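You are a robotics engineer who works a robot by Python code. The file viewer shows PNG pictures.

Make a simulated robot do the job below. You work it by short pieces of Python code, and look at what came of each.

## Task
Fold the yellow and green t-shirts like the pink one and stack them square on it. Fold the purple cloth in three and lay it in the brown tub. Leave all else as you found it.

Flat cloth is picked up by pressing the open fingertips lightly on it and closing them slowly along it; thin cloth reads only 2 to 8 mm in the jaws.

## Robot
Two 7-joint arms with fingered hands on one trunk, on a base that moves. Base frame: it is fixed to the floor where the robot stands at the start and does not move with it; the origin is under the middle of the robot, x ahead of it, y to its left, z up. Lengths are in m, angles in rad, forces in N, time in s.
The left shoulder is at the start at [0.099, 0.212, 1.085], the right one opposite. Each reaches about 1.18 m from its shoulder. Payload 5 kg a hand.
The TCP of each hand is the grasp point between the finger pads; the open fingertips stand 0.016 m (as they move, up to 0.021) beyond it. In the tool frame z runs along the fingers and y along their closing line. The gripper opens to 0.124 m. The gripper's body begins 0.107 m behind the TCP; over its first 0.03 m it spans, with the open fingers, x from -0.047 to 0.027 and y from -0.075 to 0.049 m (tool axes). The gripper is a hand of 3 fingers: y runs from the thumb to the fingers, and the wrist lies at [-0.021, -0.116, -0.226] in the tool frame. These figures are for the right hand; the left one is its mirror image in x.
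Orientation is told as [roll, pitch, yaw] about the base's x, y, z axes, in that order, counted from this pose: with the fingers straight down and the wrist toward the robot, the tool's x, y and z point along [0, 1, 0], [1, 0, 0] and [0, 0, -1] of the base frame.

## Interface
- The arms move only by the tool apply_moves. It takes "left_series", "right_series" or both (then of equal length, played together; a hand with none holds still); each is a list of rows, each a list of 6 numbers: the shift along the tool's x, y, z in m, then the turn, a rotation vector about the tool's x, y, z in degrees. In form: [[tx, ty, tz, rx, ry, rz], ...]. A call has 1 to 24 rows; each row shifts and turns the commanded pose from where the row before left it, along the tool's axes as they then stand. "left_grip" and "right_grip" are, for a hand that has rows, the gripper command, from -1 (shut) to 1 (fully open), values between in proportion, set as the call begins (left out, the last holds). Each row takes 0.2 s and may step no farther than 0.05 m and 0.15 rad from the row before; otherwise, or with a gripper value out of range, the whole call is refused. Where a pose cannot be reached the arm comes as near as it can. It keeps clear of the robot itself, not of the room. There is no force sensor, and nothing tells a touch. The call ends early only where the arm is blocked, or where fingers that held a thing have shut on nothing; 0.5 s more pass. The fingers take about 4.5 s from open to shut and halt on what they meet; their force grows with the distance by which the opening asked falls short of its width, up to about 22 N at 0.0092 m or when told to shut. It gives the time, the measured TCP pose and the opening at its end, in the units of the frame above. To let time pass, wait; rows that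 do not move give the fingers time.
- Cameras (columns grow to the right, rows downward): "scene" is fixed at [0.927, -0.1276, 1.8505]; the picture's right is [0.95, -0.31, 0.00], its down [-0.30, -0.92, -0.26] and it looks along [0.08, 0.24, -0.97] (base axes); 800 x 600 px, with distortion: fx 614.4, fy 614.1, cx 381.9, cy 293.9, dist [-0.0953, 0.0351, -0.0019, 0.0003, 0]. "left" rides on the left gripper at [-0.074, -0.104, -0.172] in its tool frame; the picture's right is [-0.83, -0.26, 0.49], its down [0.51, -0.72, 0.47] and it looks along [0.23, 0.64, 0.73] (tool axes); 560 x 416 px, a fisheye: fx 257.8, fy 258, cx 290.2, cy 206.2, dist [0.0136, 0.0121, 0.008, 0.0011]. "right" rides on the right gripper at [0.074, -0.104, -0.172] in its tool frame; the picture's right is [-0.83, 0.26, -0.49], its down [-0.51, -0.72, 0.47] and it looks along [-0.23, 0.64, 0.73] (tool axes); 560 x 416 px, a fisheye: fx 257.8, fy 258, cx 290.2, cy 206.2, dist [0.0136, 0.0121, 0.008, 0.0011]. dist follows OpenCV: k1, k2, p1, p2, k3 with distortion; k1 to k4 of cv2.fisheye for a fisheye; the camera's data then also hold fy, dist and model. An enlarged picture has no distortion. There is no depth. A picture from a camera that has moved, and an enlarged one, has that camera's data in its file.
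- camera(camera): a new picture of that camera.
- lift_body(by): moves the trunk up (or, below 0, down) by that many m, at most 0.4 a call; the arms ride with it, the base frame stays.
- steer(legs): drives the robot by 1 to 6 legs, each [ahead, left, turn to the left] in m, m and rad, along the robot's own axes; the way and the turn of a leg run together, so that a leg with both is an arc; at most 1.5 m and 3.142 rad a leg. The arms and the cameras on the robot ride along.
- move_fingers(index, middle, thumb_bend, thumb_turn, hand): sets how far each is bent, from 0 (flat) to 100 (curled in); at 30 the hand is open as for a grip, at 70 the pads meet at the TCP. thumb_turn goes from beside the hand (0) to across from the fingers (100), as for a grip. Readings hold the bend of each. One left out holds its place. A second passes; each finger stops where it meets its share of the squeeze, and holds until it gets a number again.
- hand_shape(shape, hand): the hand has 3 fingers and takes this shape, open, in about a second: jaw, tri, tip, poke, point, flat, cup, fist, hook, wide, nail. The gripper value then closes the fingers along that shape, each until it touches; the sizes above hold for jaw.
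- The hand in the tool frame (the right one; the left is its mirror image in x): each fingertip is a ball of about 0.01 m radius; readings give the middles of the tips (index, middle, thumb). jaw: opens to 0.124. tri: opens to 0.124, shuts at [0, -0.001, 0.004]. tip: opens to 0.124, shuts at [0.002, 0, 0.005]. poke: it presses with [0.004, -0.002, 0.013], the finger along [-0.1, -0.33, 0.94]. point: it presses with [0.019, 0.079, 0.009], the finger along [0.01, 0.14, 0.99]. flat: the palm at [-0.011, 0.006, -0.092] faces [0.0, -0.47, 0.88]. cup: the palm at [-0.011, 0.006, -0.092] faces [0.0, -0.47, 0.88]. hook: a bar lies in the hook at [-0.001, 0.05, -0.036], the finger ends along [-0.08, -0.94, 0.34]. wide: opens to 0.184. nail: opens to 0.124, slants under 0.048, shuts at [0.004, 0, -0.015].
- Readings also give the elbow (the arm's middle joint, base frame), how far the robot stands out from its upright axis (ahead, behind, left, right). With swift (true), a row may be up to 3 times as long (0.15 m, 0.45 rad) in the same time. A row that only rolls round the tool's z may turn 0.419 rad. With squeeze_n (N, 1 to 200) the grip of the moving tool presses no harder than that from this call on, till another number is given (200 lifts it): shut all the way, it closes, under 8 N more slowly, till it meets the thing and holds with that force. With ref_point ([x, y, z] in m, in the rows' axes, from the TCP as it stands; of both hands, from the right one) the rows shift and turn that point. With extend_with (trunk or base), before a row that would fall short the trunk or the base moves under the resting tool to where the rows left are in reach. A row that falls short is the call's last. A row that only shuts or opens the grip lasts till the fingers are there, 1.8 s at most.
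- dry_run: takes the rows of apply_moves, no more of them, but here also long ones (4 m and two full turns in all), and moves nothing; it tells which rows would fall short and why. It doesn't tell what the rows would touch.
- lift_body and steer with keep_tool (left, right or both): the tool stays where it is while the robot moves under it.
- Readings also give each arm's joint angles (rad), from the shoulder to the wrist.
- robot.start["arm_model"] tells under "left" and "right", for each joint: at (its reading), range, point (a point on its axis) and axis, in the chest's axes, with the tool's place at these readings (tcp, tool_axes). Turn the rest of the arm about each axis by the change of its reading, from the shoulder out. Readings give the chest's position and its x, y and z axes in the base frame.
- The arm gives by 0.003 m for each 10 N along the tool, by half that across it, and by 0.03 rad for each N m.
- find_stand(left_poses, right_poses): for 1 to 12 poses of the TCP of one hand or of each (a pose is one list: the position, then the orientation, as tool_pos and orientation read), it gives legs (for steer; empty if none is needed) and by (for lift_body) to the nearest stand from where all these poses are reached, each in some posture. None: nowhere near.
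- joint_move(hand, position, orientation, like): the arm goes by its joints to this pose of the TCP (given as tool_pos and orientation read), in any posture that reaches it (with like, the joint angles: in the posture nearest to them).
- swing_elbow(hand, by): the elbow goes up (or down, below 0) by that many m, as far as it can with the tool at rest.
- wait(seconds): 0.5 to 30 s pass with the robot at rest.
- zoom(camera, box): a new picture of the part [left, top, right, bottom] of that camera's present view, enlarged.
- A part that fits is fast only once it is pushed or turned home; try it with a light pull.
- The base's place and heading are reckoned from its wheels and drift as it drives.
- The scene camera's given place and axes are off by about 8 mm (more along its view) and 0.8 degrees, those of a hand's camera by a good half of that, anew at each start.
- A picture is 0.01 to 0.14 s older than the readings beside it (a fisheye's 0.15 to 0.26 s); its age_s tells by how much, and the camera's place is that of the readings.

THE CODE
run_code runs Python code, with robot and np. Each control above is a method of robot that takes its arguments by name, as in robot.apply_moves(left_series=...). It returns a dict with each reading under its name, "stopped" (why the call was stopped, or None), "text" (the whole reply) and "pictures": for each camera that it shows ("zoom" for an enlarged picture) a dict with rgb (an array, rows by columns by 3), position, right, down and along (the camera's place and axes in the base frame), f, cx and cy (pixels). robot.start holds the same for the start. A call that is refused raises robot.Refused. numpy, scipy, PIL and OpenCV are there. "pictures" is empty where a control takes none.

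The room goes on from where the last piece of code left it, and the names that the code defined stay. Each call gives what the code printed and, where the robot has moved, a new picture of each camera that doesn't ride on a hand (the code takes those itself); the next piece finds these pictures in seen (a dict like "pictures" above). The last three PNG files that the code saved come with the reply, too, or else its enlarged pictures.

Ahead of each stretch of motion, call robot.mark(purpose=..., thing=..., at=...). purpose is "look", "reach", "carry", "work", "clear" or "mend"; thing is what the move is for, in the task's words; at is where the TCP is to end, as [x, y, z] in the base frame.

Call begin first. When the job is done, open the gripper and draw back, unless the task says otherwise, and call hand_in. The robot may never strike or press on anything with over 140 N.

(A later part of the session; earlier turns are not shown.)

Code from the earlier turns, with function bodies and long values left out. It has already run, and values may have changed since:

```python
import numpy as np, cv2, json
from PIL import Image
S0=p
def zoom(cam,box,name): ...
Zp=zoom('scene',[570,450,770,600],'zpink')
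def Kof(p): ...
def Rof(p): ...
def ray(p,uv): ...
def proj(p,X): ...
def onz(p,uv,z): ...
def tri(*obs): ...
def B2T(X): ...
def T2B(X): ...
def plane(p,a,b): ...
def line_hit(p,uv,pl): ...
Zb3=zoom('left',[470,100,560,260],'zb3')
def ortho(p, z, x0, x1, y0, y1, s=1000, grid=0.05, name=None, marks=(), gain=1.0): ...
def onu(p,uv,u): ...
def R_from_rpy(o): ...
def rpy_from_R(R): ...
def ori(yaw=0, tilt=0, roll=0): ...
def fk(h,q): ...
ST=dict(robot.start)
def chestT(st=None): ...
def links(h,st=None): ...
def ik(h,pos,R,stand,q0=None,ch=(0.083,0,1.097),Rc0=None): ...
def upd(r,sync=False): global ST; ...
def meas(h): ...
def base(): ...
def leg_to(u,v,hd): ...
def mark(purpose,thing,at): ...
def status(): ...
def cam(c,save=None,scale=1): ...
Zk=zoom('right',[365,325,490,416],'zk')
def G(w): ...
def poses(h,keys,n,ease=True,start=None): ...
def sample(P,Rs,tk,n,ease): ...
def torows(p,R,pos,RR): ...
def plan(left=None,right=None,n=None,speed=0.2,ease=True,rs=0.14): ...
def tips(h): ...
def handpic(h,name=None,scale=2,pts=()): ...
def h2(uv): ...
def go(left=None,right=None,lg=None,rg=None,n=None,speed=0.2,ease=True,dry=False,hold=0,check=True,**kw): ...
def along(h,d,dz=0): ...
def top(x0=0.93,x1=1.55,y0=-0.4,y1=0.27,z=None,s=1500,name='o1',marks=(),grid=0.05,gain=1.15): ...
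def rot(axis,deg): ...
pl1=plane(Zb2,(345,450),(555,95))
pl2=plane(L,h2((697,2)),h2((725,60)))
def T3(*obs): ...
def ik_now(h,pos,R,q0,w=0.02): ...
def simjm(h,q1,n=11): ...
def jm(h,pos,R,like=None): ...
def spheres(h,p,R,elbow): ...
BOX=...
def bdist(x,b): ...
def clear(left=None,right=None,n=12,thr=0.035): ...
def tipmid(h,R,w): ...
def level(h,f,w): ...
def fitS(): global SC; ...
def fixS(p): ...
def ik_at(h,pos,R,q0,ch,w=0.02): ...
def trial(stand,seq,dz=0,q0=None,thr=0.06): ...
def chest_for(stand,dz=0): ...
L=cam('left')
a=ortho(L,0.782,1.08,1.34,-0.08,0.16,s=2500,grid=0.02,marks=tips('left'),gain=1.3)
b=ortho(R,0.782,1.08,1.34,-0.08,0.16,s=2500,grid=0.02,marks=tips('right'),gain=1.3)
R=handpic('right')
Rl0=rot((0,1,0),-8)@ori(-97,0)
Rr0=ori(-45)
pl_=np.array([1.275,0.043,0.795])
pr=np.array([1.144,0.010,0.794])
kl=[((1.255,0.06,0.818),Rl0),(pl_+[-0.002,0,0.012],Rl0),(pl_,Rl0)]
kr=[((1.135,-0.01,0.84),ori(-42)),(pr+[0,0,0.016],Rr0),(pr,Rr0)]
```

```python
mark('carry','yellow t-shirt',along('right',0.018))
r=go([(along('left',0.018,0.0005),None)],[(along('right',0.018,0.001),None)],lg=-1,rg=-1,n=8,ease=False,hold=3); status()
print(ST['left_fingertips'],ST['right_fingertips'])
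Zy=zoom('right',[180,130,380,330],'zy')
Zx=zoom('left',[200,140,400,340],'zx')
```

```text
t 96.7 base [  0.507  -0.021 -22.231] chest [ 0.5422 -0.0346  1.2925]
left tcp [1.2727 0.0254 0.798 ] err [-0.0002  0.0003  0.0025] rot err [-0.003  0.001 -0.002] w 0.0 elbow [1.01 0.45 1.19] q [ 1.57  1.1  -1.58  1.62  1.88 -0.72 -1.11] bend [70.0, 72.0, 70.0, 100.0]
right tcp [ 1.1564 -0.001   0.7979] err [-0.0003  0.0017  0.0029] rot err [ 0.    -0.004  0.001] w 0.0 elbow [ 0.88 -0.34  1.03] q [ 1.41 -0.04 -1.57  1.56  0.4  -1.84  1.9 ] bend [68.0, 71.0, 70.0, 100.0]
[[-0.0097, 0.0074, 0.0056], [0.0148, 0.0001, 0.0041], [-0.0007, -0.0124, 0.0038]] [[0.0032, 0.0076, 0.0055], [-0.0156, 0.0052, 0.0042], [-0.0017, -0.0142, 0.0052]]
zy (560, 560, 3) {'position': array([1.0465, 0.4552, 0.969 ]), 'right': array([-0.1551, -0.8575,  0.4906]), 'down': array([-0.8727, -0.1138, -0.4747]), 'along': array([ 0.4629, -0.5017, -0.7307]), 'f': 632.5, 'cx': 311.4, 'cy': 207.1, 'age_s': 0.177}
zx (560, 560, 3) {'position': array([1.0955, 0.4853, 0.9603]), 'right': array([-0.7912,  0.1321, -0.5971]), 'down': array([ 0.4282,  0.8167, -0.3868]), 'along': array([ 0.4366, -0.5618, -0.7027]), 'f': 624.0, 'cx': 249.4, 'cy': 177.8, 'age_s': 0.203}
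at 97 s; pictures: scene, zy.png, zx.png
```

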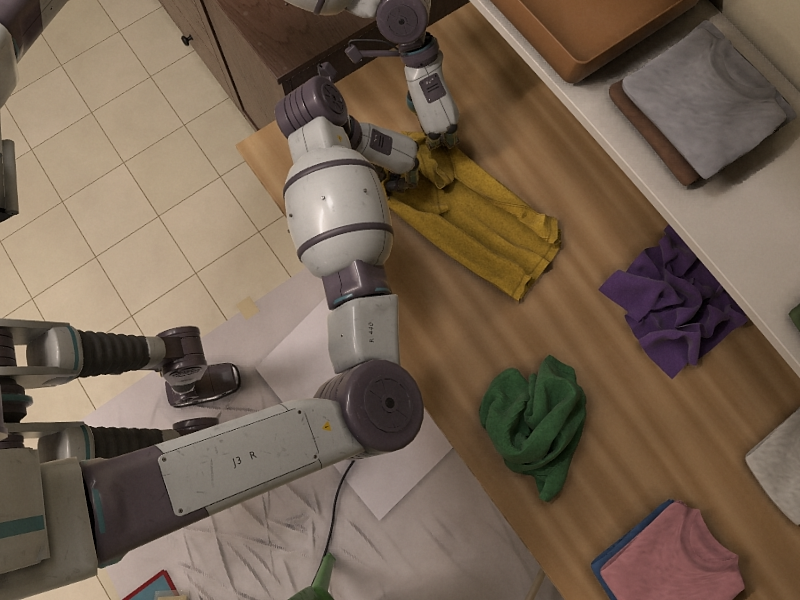

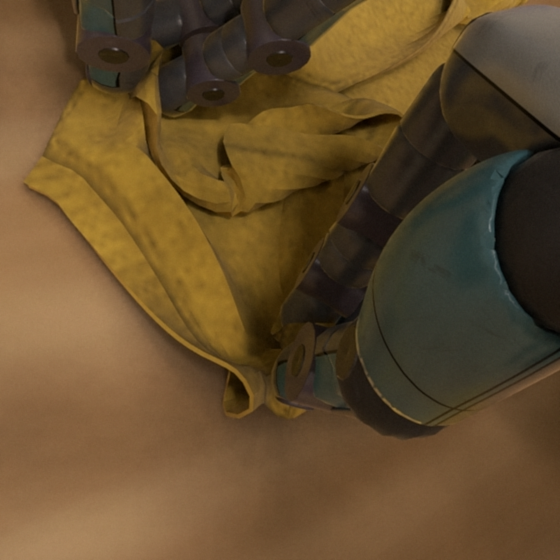

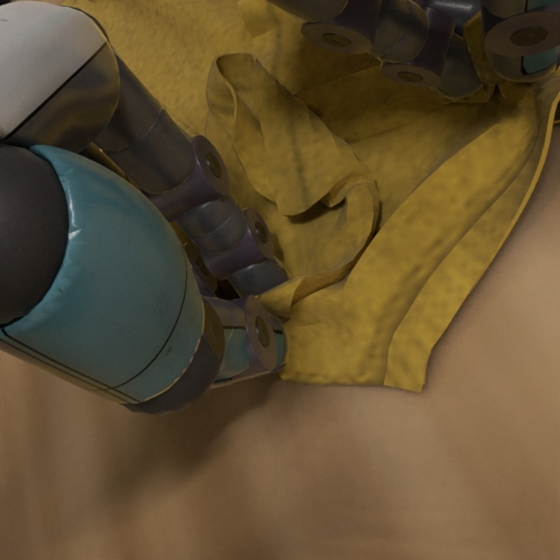

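```python
kl=[((1.258,0.018,0.82),rot((0,1,0),-8)@ori(-96,4)),((1.235,-0.005,0.87),rot((0,1,0),-4)@ori(-93,12)),((1.215,-0.085,1.0),ori(-85,22))]
kr=[((1.140,-0.010,0.82),ori(-44,4)),((1.116,-0.037,0.87),ori(-39,12)),((1.102,-0.135,1.0),ori(-28,22))]
clear(kl,kr)
mark('carry','yellow t-shirt',kr[-1][0])
r=go(kl,kr,speed=0.14); status()
L=handpic('left');R=handpic('right')
```

```text
left end q [ 1.66  1.2  -1.45  1.9   2.08 -0.55 -0.8 ] elbow [0.99 0.48 1.23]
right end q [ 1.75  0.28 -1.67  2.18  0.32 -1.94  1.81] elbow [ 0.86 -0.5   1.18]
clear N 12 {('left', 'wrist', 'shelf'): (0.032, 2), ('LR', 'knuckle', 'knuckle'): (0.029, 0), ('LR', 'cam', 'cam'): (0.018, 0)}
t 99.1 base [  0.507  -0.021 -22.231] chest [ 0.5432 -0.0354  1.2924]
left tcp [ 1.2149 -0.0852  1.0002] err [-0.0001 -0.0002  0.0002] rot err [ 0.003 -0.001 -0.002] w 0.0 elbow [0.99 0.48 1.22] q [ 1.66  1.2  -1.44  1.9   2.07 -0.56 -0.79] bend [69.0, 72.0, 70.0, 100.0]
right tcp [ 1.1014 -0.1352  1.0002] err [-0.0006 -0.0002  0.0002] rot err [ 0.002 -0.003  0.002] w 0.0 elbow [ 0.86 -0.5   1.16] q [ 1.71  0.29 -1.63  2.18  0.29 -1.95  1.77] bend [68.0, 71.0, 70.0, 100.0]
at 99 s; pictures: scene, left.png, right.png
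```

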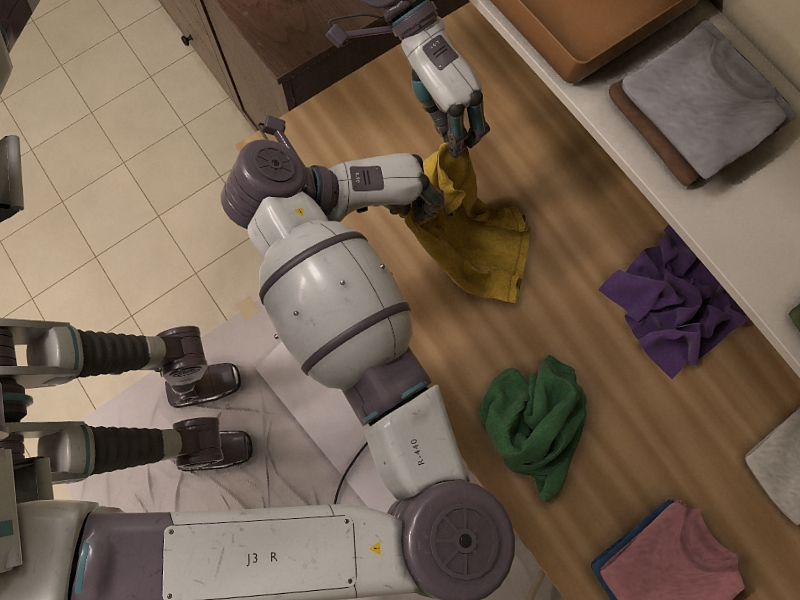

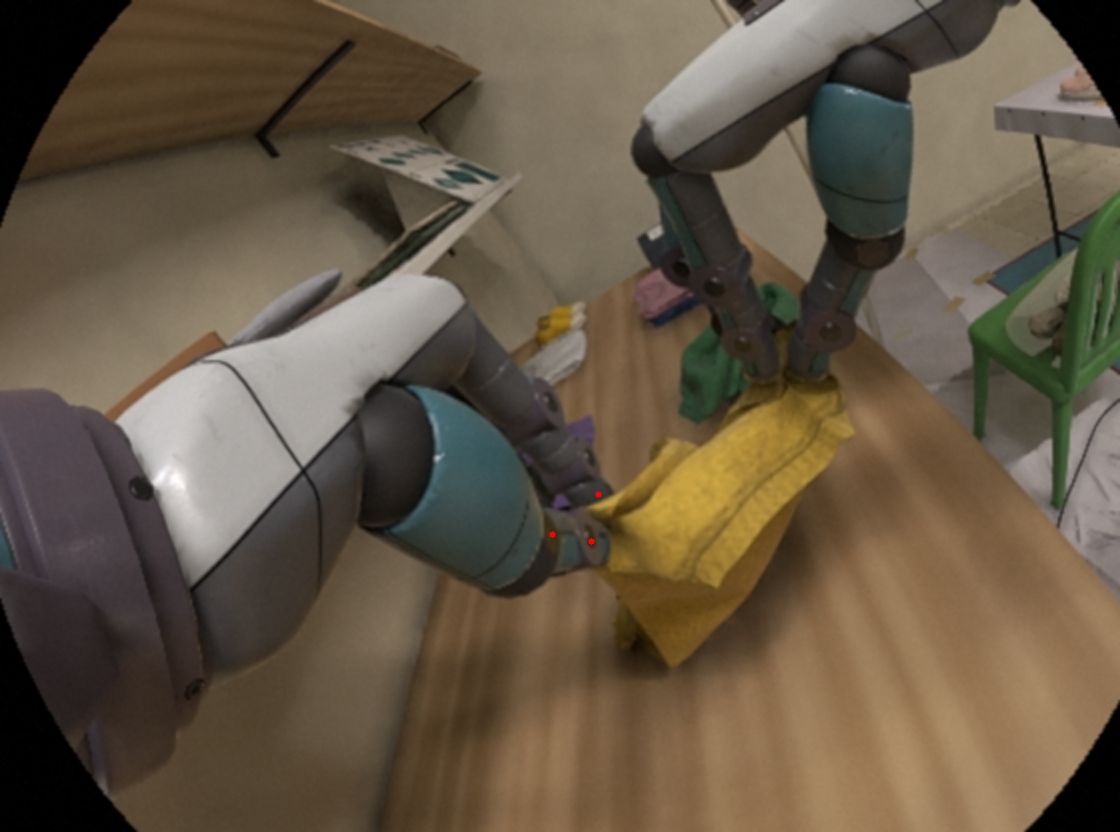

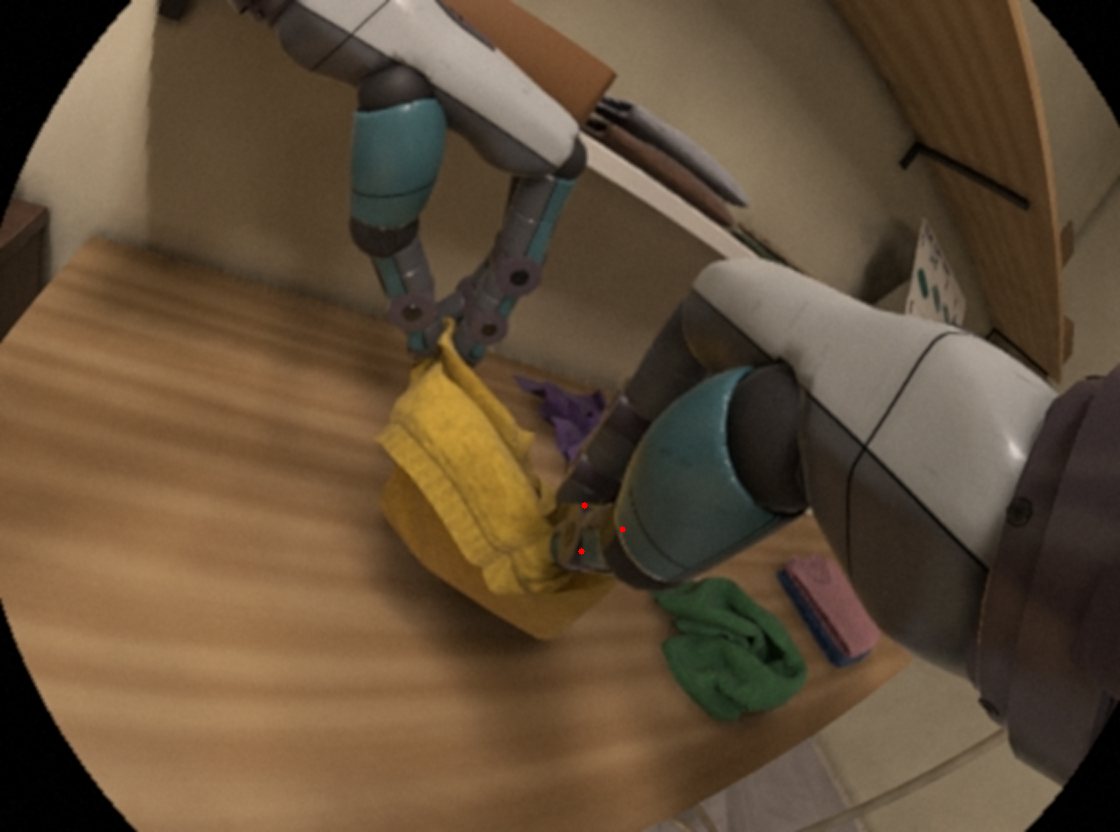

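```python
Zz=zoom('scene',[390,130,570,320],'zz')
top(x0=1.05,x1=1.40,y0=-0.36,y1=0.05,s=2200,z=0.778,grid=0.02,gain=1.5);
```

```text
zz (602, 800, 3) {'position': array([ 0.927 , -0.1276,  1.8505]), 'right': array([ 0.9508, -0.3099,  0.    ]), 'down': array([-0.2995, -0.919 , -0.2565]), 'along': array([ 0.0795,  0.2438, -0.9666]), 'f': 1919.6, 'cx': 89.2, 'cy': 518.9, 'age_s': 0.095}
at 99 s; pictures: zz.png, o1.png
```

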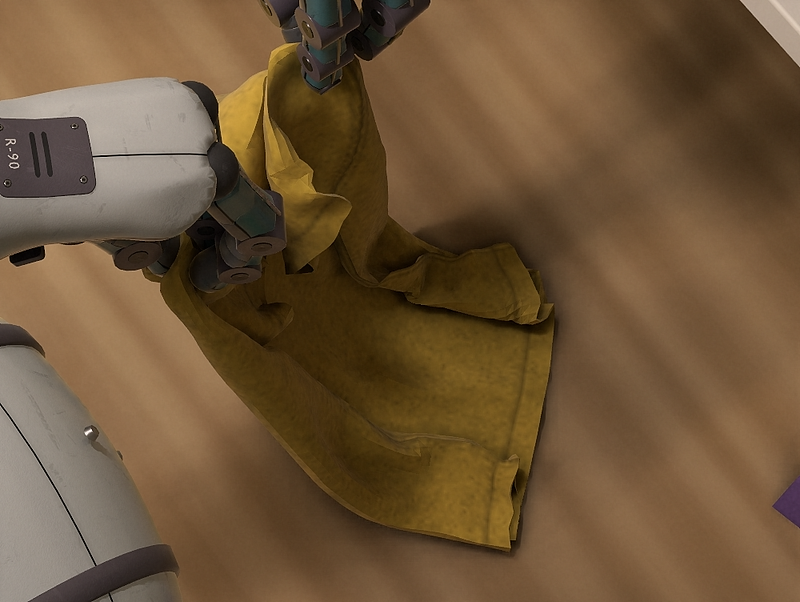

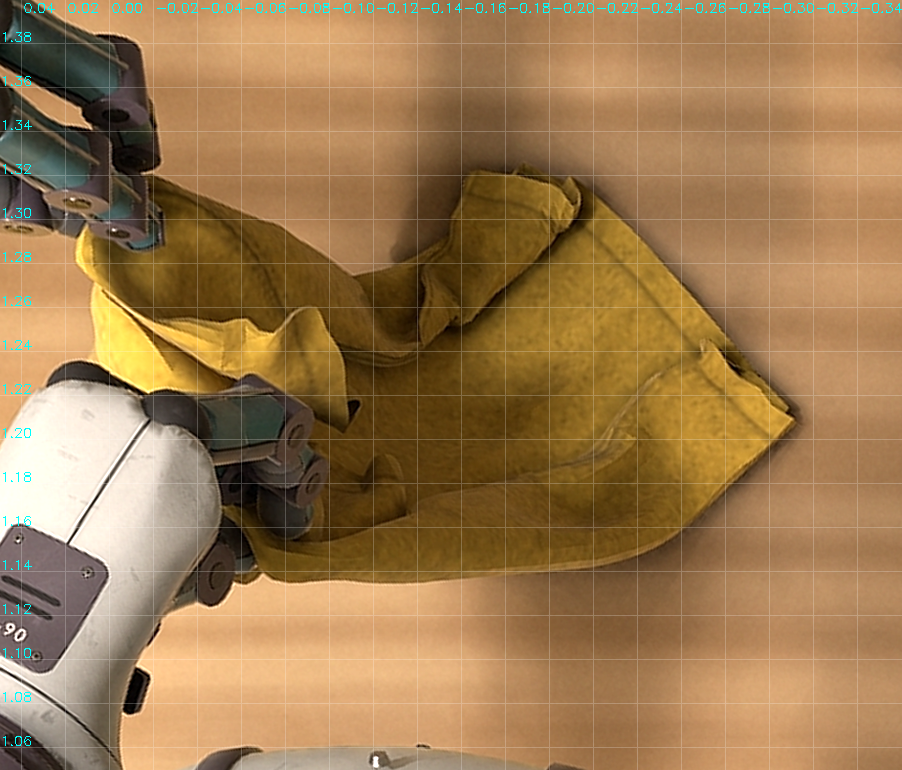

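```python
kl=[((1.215,-0.165,1.12),ori(-75,28)),((1.20,-0.26,1.225),ori(-62,32))]
kr=[((1.12,-0.243,1.12),ori(-18,28)),((1.135,-0.365,1.225),ori(-8,32))]
clear(kl,kr)
mark('carry','yellow t-shirt',kr[-1][0])
r=go(kl,kr,speed=0.14); status()
L=handpic('left');R=handpic('right')
```

```text
left end q [ 1.92  0.94 -1.34  2.09  0.95 -0.7   0.73] elbow [1.07 0.38 1.28]
right end q [ 1.98  0.93 -1.41  2.26  0.58 -1.18  1.26] elbow [ 0.63 -0.69  1.29]
clear N 12 {}
t 102.2 base [  0.507  -0.021 -22.231] chest [ 0.5433 -0.0354  1.2922]
left tcp [ 1.1995 -0.2599  1.2254] err [-0.0005  0.0001  0.0004] rot err [-0.002 -0.003 -0.003] w 0.0 elbow [1.06 0.38 1.29] q [ 1.97  0.95 -1.41  2.09  0.94 -0.67  0.77] bend [69.0, 72.0, 70.0, 100.0]
right tcp [ 1.1348 -0.3648  1.2252] err [-0.0002  0.0002  0.0002] rot err [0.004 0.001 0.004] w 0.0 elbow [ 0.63 -0.69  1.3 ] q [ 1.99  0.93 -1.42  2.26  0.58 -1.18  1.26] bend [67.0, 71.0, 70.0, 100.0]
at 103 s; pictures: scene, left.png, right.png
```

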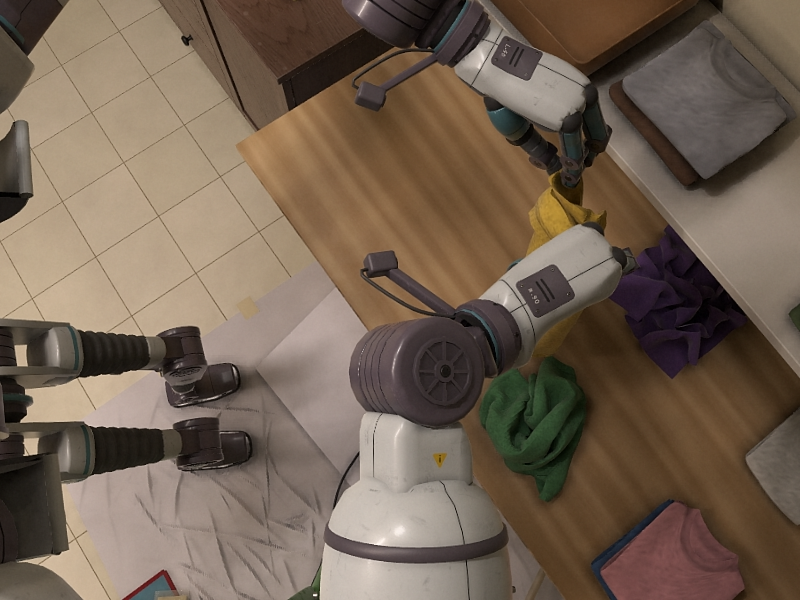

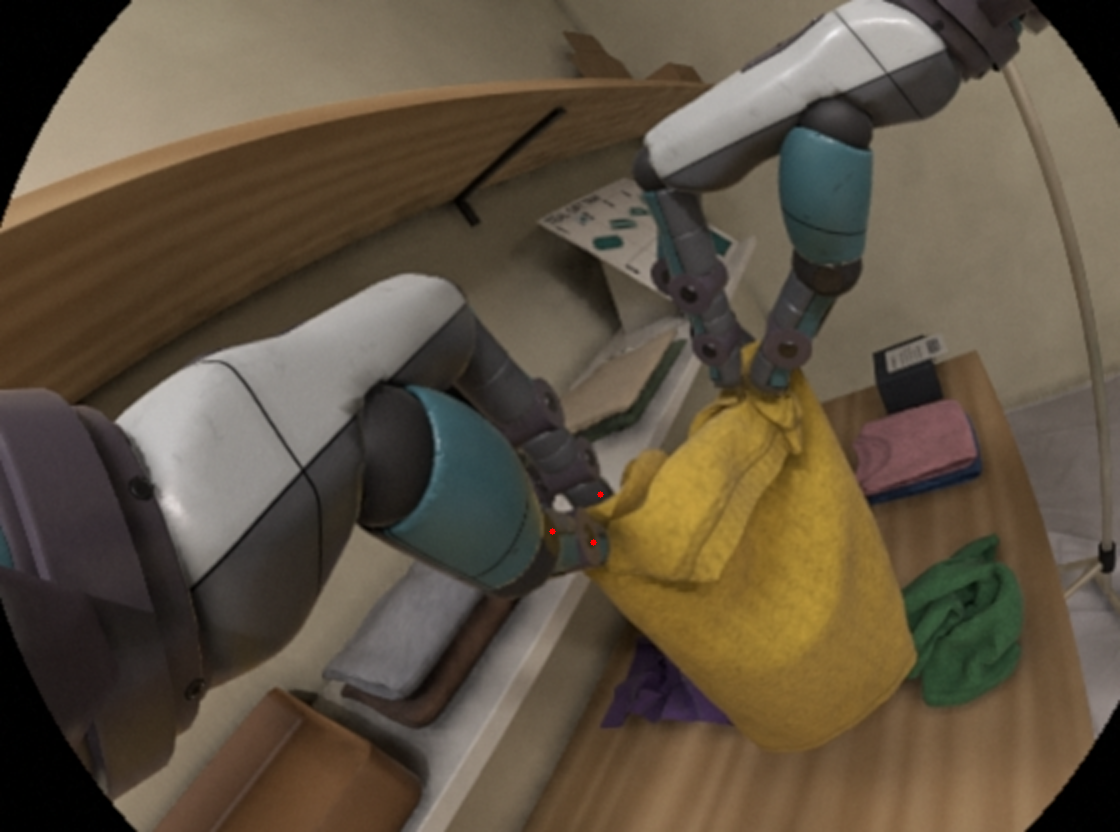

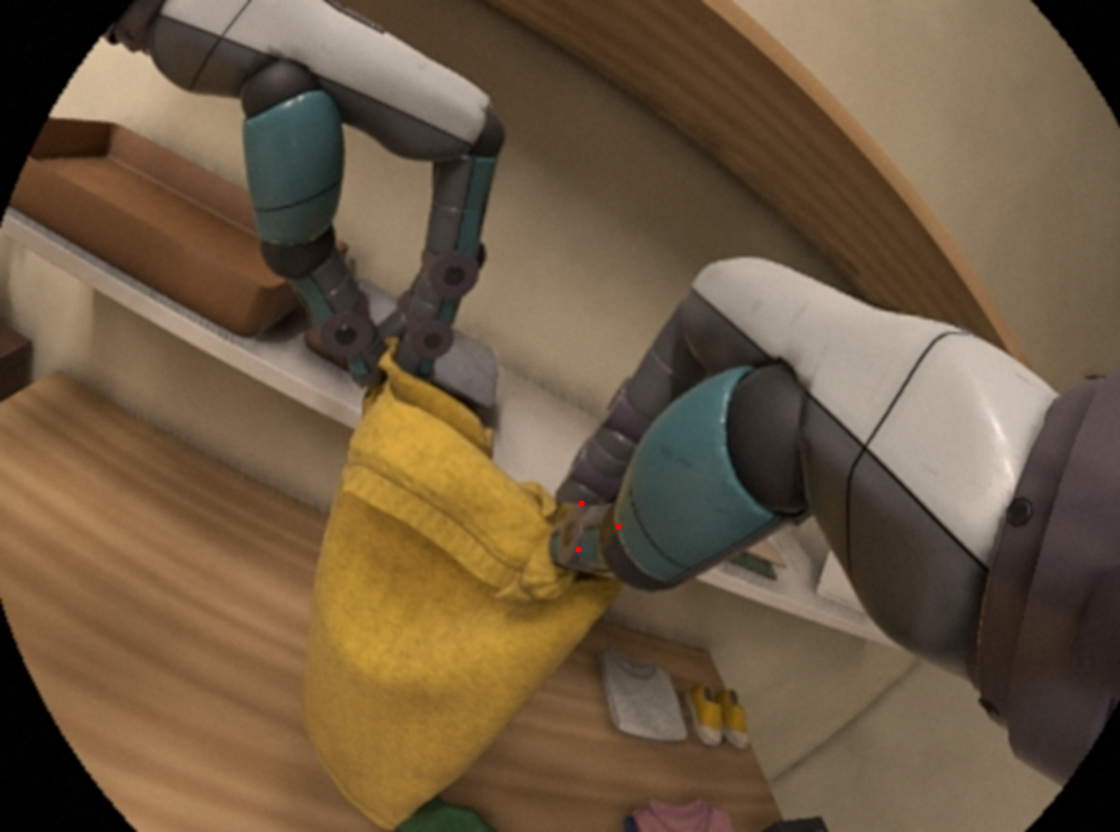

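```python
BOX['upper']=([1.31,-2,1.47],[1.6,0.3,1.52])
print(B2T(L['position']),B2T(R['position']))
pl3=plane(L,h2((1040,150)),h2((1104,500)))
for z in (0.3,0.8,1.2): print('pole',B2T(np.linalg.solve(np.array([pl1[0],pl3[0],[0,0,1]]),[pl1[1],pl3[1],z])),B2T(np.linalg.solve(np.array([pl2[0],pl3[0],[0,0,1]]),[pl2[1],pl3[1],z])))
print('hub',T3((L,h2((1106,556))),(Zb3,(346,55))))
for z in (0.86,0.9,0.95): print(z,B2T(onz(L,h2([(915,655),(800,750),(760,745)]),z)),B2T(onz(R,h2([(385,828),(305,690),(440,795)]),z)))
Zx=zoom('left',[290,170,500,400],'zx')
Zy=zoom('right',[130,170,340,416],'zy')
Zz=zoom('scene',[490,150,650,380],'zz')
```

```text
[ 1.052  -0.1338  1.3159] [ 0.9678 -0.2676  1.3156]
pole [ 0.7861 -1.005   0.3   ] [ 0.6359 -1.4928  0.3   ]
pole [ 0.7854 -1.0039  0.8   ] [ 0.8006 -0.9545  0.8   ]
pole [ 0.7848 -1.003   1.2   ] [ 0.9322 -0.5239  1.2   ]
hub (array([ 0.7829, -1.0018,  0.1868]), [0.0035, 0.0035])
0.86 [[ 1.1381 -0.4148  0.86  ]
 [ 1.2383 -0.3193  0.86  ]
 [ 1.2803 -0.3227  0.86  ]] [[ 1.1323 -0.4047  0.86  ]
 [ 1.2458 -0.3125  0.86  ]
 [ 1.1761 -0.455   0.86  ]]
0.9 [[ 1.1306 -0.3901  0.9   ]
 [ 1.2219 -0.303   0.9   ]
 [ 1.2603 -0.3061  0.9   ]] [[ 1.1179 -0.3927  0.9   ]
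 [ 1.2214 -0.3086  0.9   ]
 [ 1.1578 -0.4385  0.9   ]]
0.95 [[ 1.1211 -0.3593  0.95  ]
 [ 1.2015 -0.2827  0.95  ]
 [ 1.2353 -0.2854  0.95  ]] [[ 1.0998 -0.3776  0.95  ]
 [ 1.1909 -0.3036  0.95  ]
 [ 1.1349 -0.418   0.95  ]]
zx (560, 560, 3) {'position': array([1.0442, 0.1838, 1.3158]), 'right': array([-0.5565, -0.6162, -0.5572]), 'down': array([ 0.1054,  0.6129, -0.7831]), 'along': array([ 0.8241, -0.4946, -0.2761]), 'f': 402.3, 'cx': 15.6, 'cy': 71.9, 'age_s': 0.203}
zy (560, 560, 3) {'position': array([1.0036, 0.0316, 1.3156]), 'right': array([ 0.0982, -0.8273,  0.553 ]), 'down': array([-0.2756, -0.5566, -0.7838]), 'along': array([ 0.9562, -0.0755, -0.2827]), 'f': 408.1, 'cx': 418.0, 'cy': 65.7, 'age_s': 0.177}
zz (602, 800, 3) {'position': array([ 0.927 , -0.1276,  1.8505]), 'right': array([ 0.9508, -0.3099,  0.    ]), 'down': array([-0.2995, -0.919 , -0.2565]), 'along': array([ 0.0795,  0.2438, -0.9666]), 'f': 1574.0, 'cx': -89.7, 'cy': 375.7, 'age_s': 0.102}
at 104 s; pictures: zx.png, zy.png, zz.png
```

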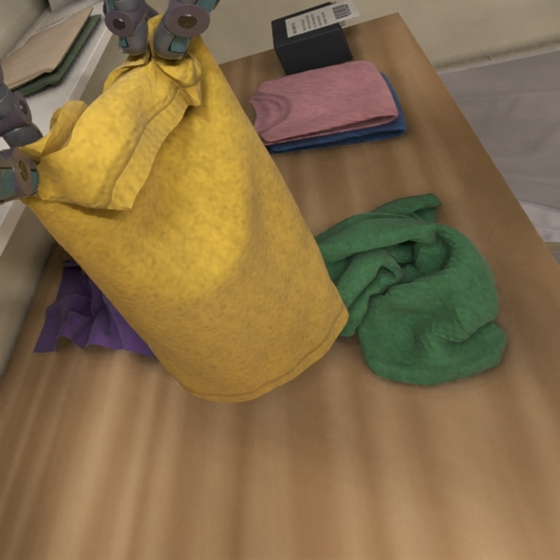

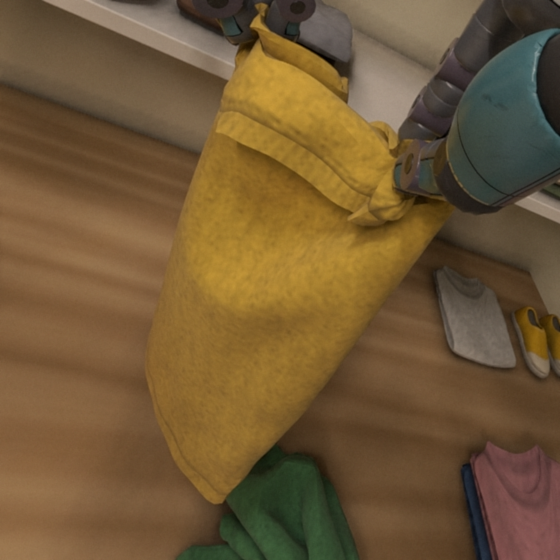

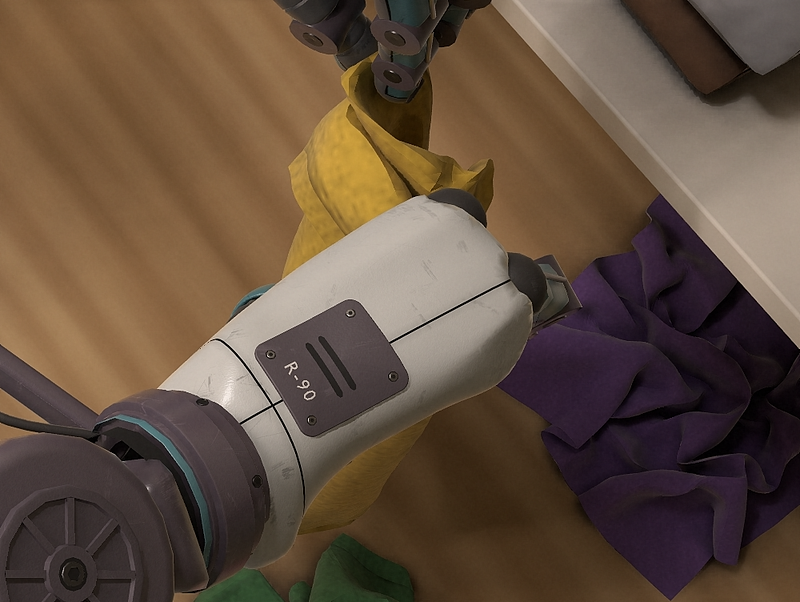

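```python
BOX['pole']=([0.775,-1.013,0],[0.795,-0.993,2.2])
mark('carry','yellow t-shirt',(1.15,-0.69,1.255))
r=upd(robot.swing_elbow(hand='right',by=-0.22),True); status()
r=upd(robot.lift_body(by=0.03),True)
r=upd(robot.steer(legs=[leg_to(0.61,-0.18,-38)]),True); status()
L=handpic('left');R=handpic('right')
```

```text
t 106.5 base [  0.507  -0.021 -22.231] chest [ 0.5434 -0.035   1.2919]
left tcp [ 1.1994 -0.2594  1.2257] err [0. 0. 0.] rot err [0. 0. 0.] w 0.0 elbow [1.06 0.38 1.29] q [ 1.98  0.95 -1.41  2.09  0.94 -0.67  0.76] bend [69.0, 72.0, 70.0, 100.0]
right tcp [ 1.135  -0.3642  1.2251] err [0. 0. 0.] rot err [0. 0. 0.] w 0.0 elbow [ 0.69 -0.62  1.09] q [ 1.37  0.67 -0.67  2.26  0.49 -1.46  0.79] bend [67.0, 71.0, 70.0, 100.0]
t 109.9 base [  0.609  -0.18  -38.044] chest [ 0.6302 -0.1956  1.3253]
left tcp [ 1.2113 -0.5996  1.2554] err [0. 0. 0.] rot err [0. 0. 0.] w 0.0 elbow [1.24 0.01 1.19] q [ 1.46  0.81 -0.87  2.05  0.96 -0.92  0.48] bend [69.0, 72.0, 70.0, 100.0]
right tcp [ 1.1203 -0.6828  1.2555] err [0. 0. 0.] rot err [0. 0. 0.] w 0.0 elbow [ 0.65 -0.75  1.05] q [ 1.16  0.48 -0.48  2.23  0.41 -1.53  0.57] bend [68.0, 71.0, 70.0, 100.0]
at 111 s; pictures: scene, left.png, right.png
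```

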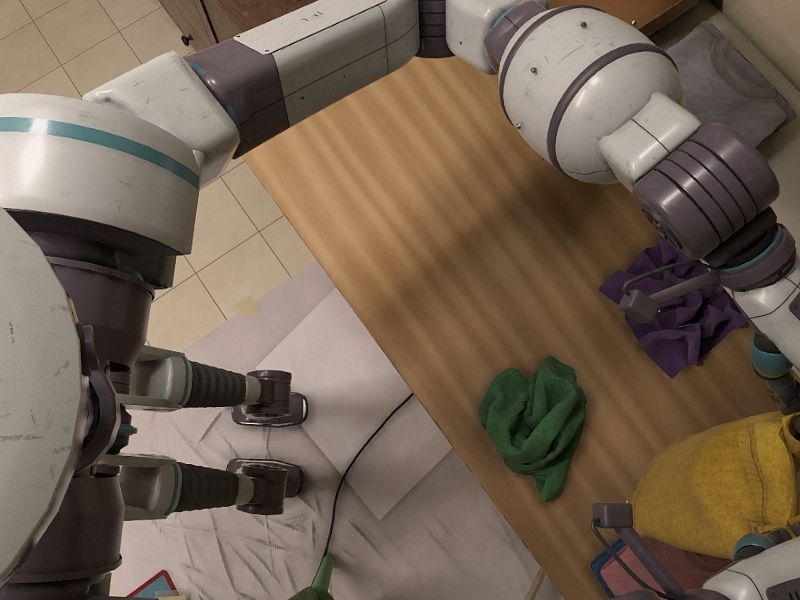

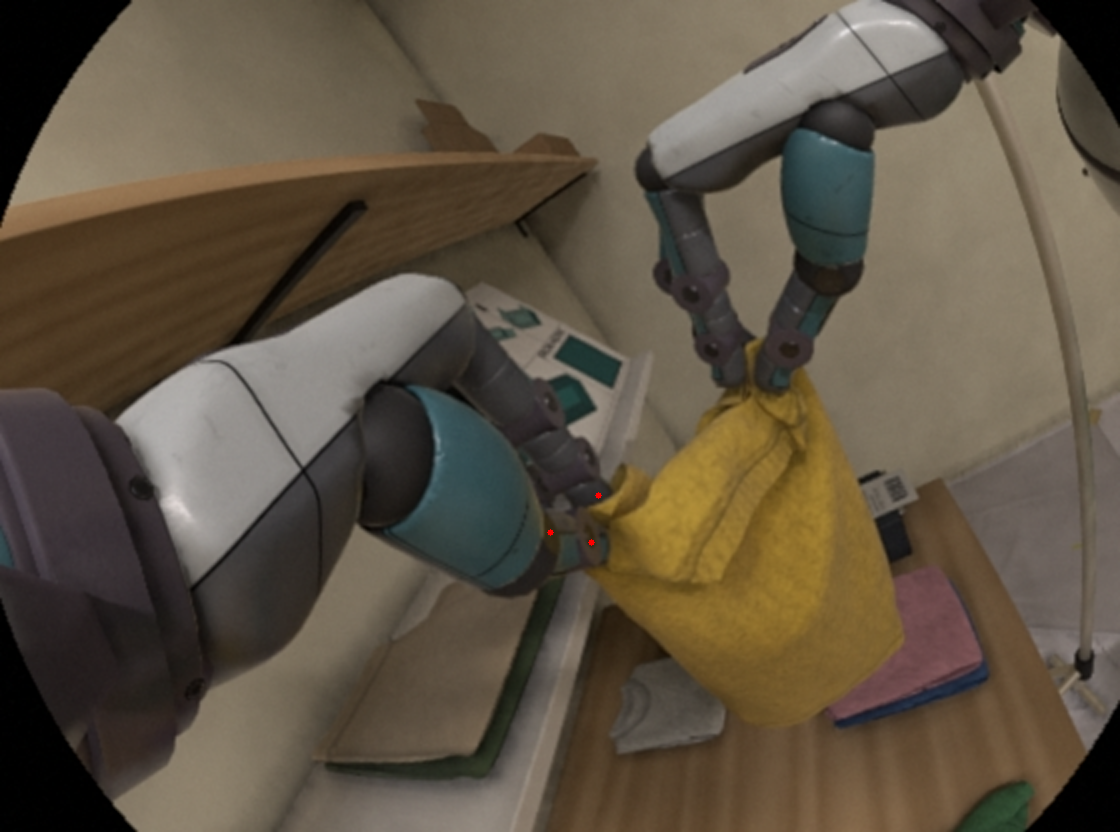

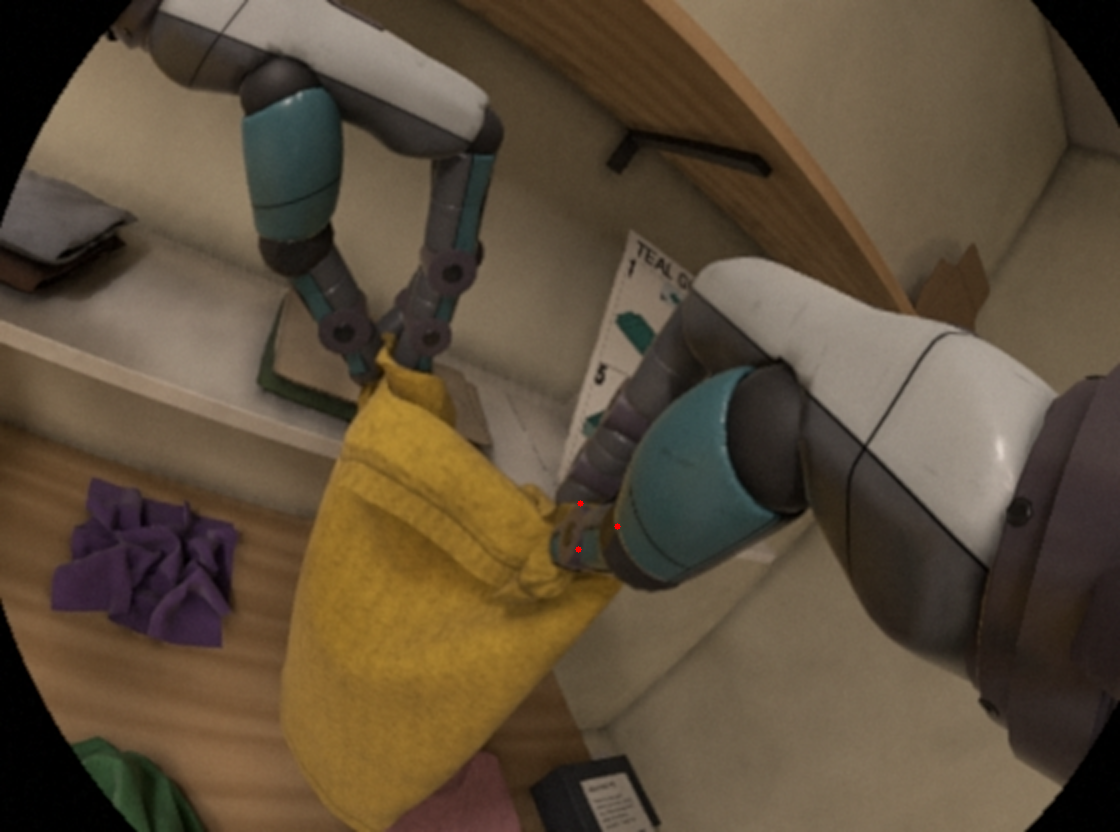

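```python
ZxPrev=Zx
Zn=zoom('left',[380,215,540,385],'zn')
ims=[ortho(p,0.808,0.98,1.30,-0.98,-0.66,s=2000,grid=0.02,gain=1.3) for p in (fixS(Zp),Zk,ZxPrev,Zn)]
Image.fromarray(np.vstack([np.hstack(ims[:2]),np.hstack(ims[2:])])).save('o1.png')
ims=[ortho(p,0.775,0.93,1.6,-0.8,-0.3,s=1100,grid=0.05,gain=1.3) for p in (fixS(S0),R)]
Image.fromarray(np.hstack(ims)).save('o2.png')
```

```text
zn (560, 560, 3) {'position': array([ 1.1834, -0.0927,  1.3461]), 'right': array([-0.7048, -0.4411, -0.5555]), 'down': array([ 0.2651,  0.5626, -0.7831]), 'along': array([ 0.658 , -0.6992, -0.2796]), 'f': 265.5, 'cx': -9.5, 'cy': -9.5, 'age_s': 0.225}
at 113 s; pictures: zn.png, o1.png, o2.png
```

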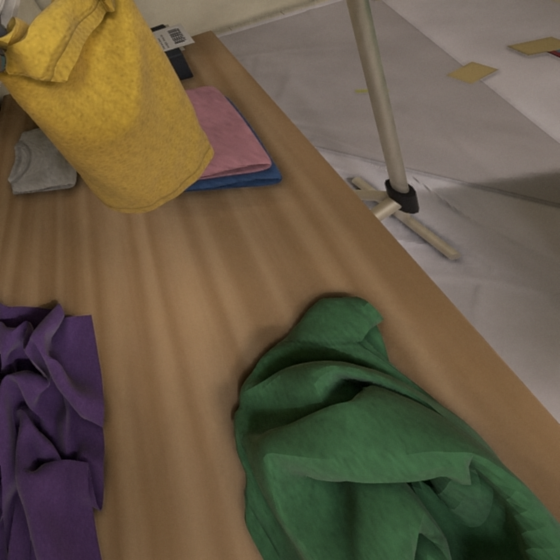

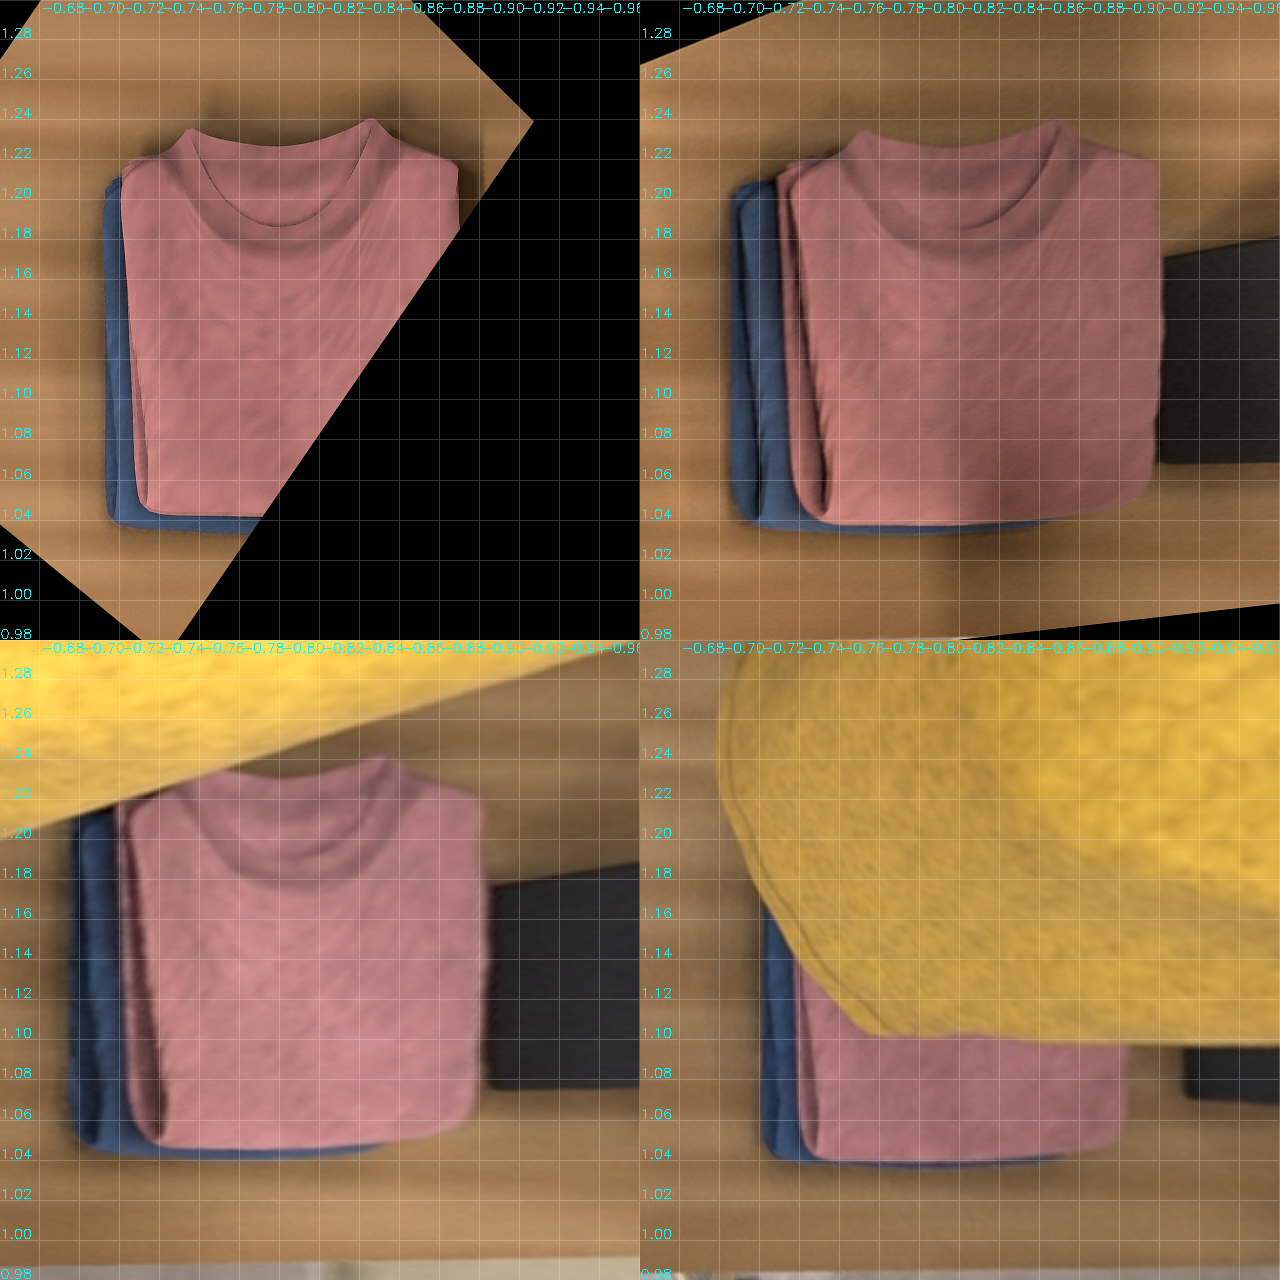

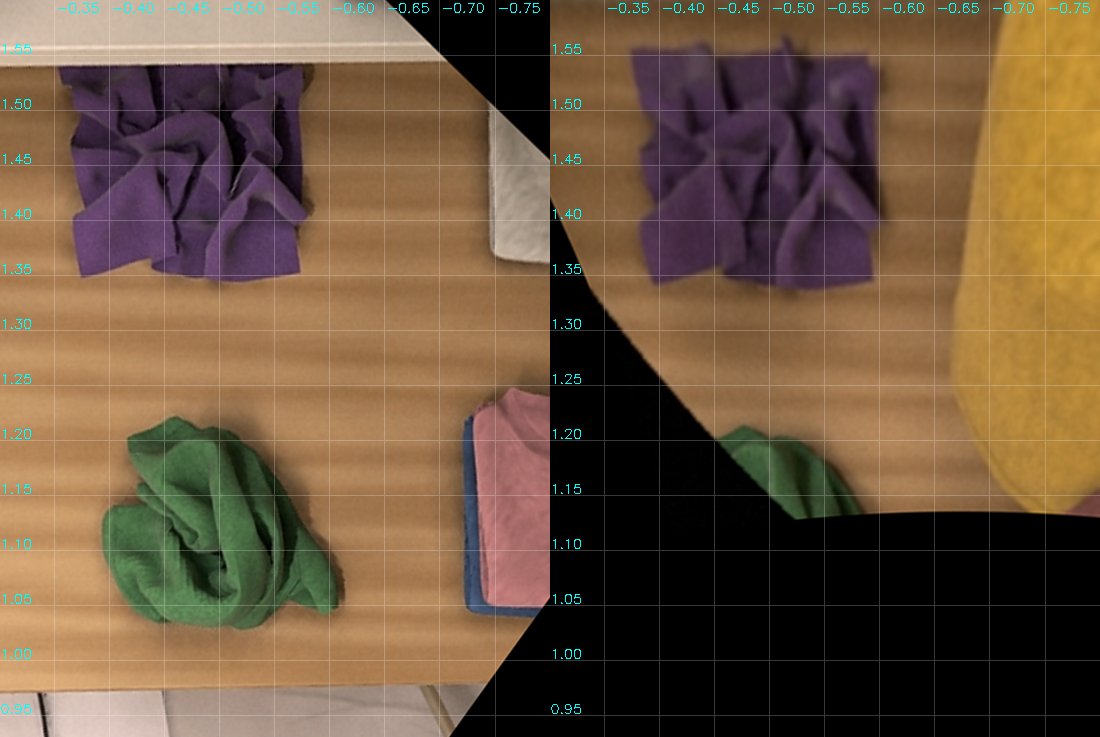

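```python
def pair(c,hd,sep,ly,ry,tilt,tl=None):
    d=np.array([-np.sin(np.radians(hd)),np.cos(np.radians(hd)),0])*sep/2; c=np.array(c,float)
    return (c+d,ori(ly,tilt if tl is None else tl)),(c-d,ori(ry,tilt))
def seq(*ps): return [p[0] for p in ps],[p[1] for p in ps]
kl,kr=seq(pair((1.165,-0.73,1.245),-22,0.124,-60,-6,28),pair((1.17,-0.795,1.222),5,0.125,-42,12,22))
clear(kl,kr,thr=0.09)
```

```text
left end q [ 1.59  0.31 -1.06  1.85  0.39 -1.64  1.06] elbow [ 1.2  -0.23  1.19]
right end q [ 1.33  0.54 -0.37  1.48  1.28 -1.33 -0.4 ] elbow [ 0.66 -0.79  1.12]
clear N 12 {('left', 'elbow', 'shelf'): (0.065, 3), ('left', 'elbow', 'tub'): (0.051, 2), ('left', 'elbow', 'shelfstack'): (0.088, 6), ('right', 'fore2', 'pole'): (0.069, 11), ('right', 'fore1', 'pole'): (0.079, 11), ('right', 'fore3', 'pole'): (0.082, 11), ('LR', 'knuckle', 'knuckle'): (0.074, 11)}
at 113 s; pictures: none, as the robot has not moved
```

```python
mark('carry','yellow t-shirt',kr[-1][0])
r=go(kl,kr,speed=0.12,hold=2); status()
L=handpic('left');R=handpic('right')
Zz=zoom('scene',[560,400,800,600],'zz')
```

```text
t 115.8 base [  0.609  -0.18  -38.044] chest [ 0.63   -0.1967  1.3254]
left tcp [ 1.1644 -0.7335  1.2212] err [-0.0002 -0.0008 -0.0008] rot err [ 0.001 -0.001 -0.   ] w 0.0 elbow [ 1.2  -0.23  1.19] q [ 1.59  0.31 -1.06  1.86  0.38 -1.64  1.06] bend [69.0, 72.0, 70.0, 100.0]
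right tcp [ 1.175  -0.8579  1.2214] err [-0.0005 -0.0007 -0.0006] rot err [-0.002  0.002  0.002] w 0.0 elbow [ 0.66 -0.79  1.13] q [ 1.34  0.56 -0.4   1.48  1.3  -1.31 -0.4 ] bend [68.0, 71.0, 70.0, 100.0]
zz (602, 800, 3) {'position': array([ 0.927 , -0.1276,  1.8505]), 'right': array([ 0.9508, -0.3099,  0.    ]), 'down': array([-0.2995, -0.919 , -0.2565]), 'along': array([ 0.0795,  0.2438, -0.9666]), 'f': 1698.1, 'cx': -435.4, 'cy': -297.1, 'age_s': 0.071}
at 117 s; pictures: scene, left.png, right.png, zz.png
```

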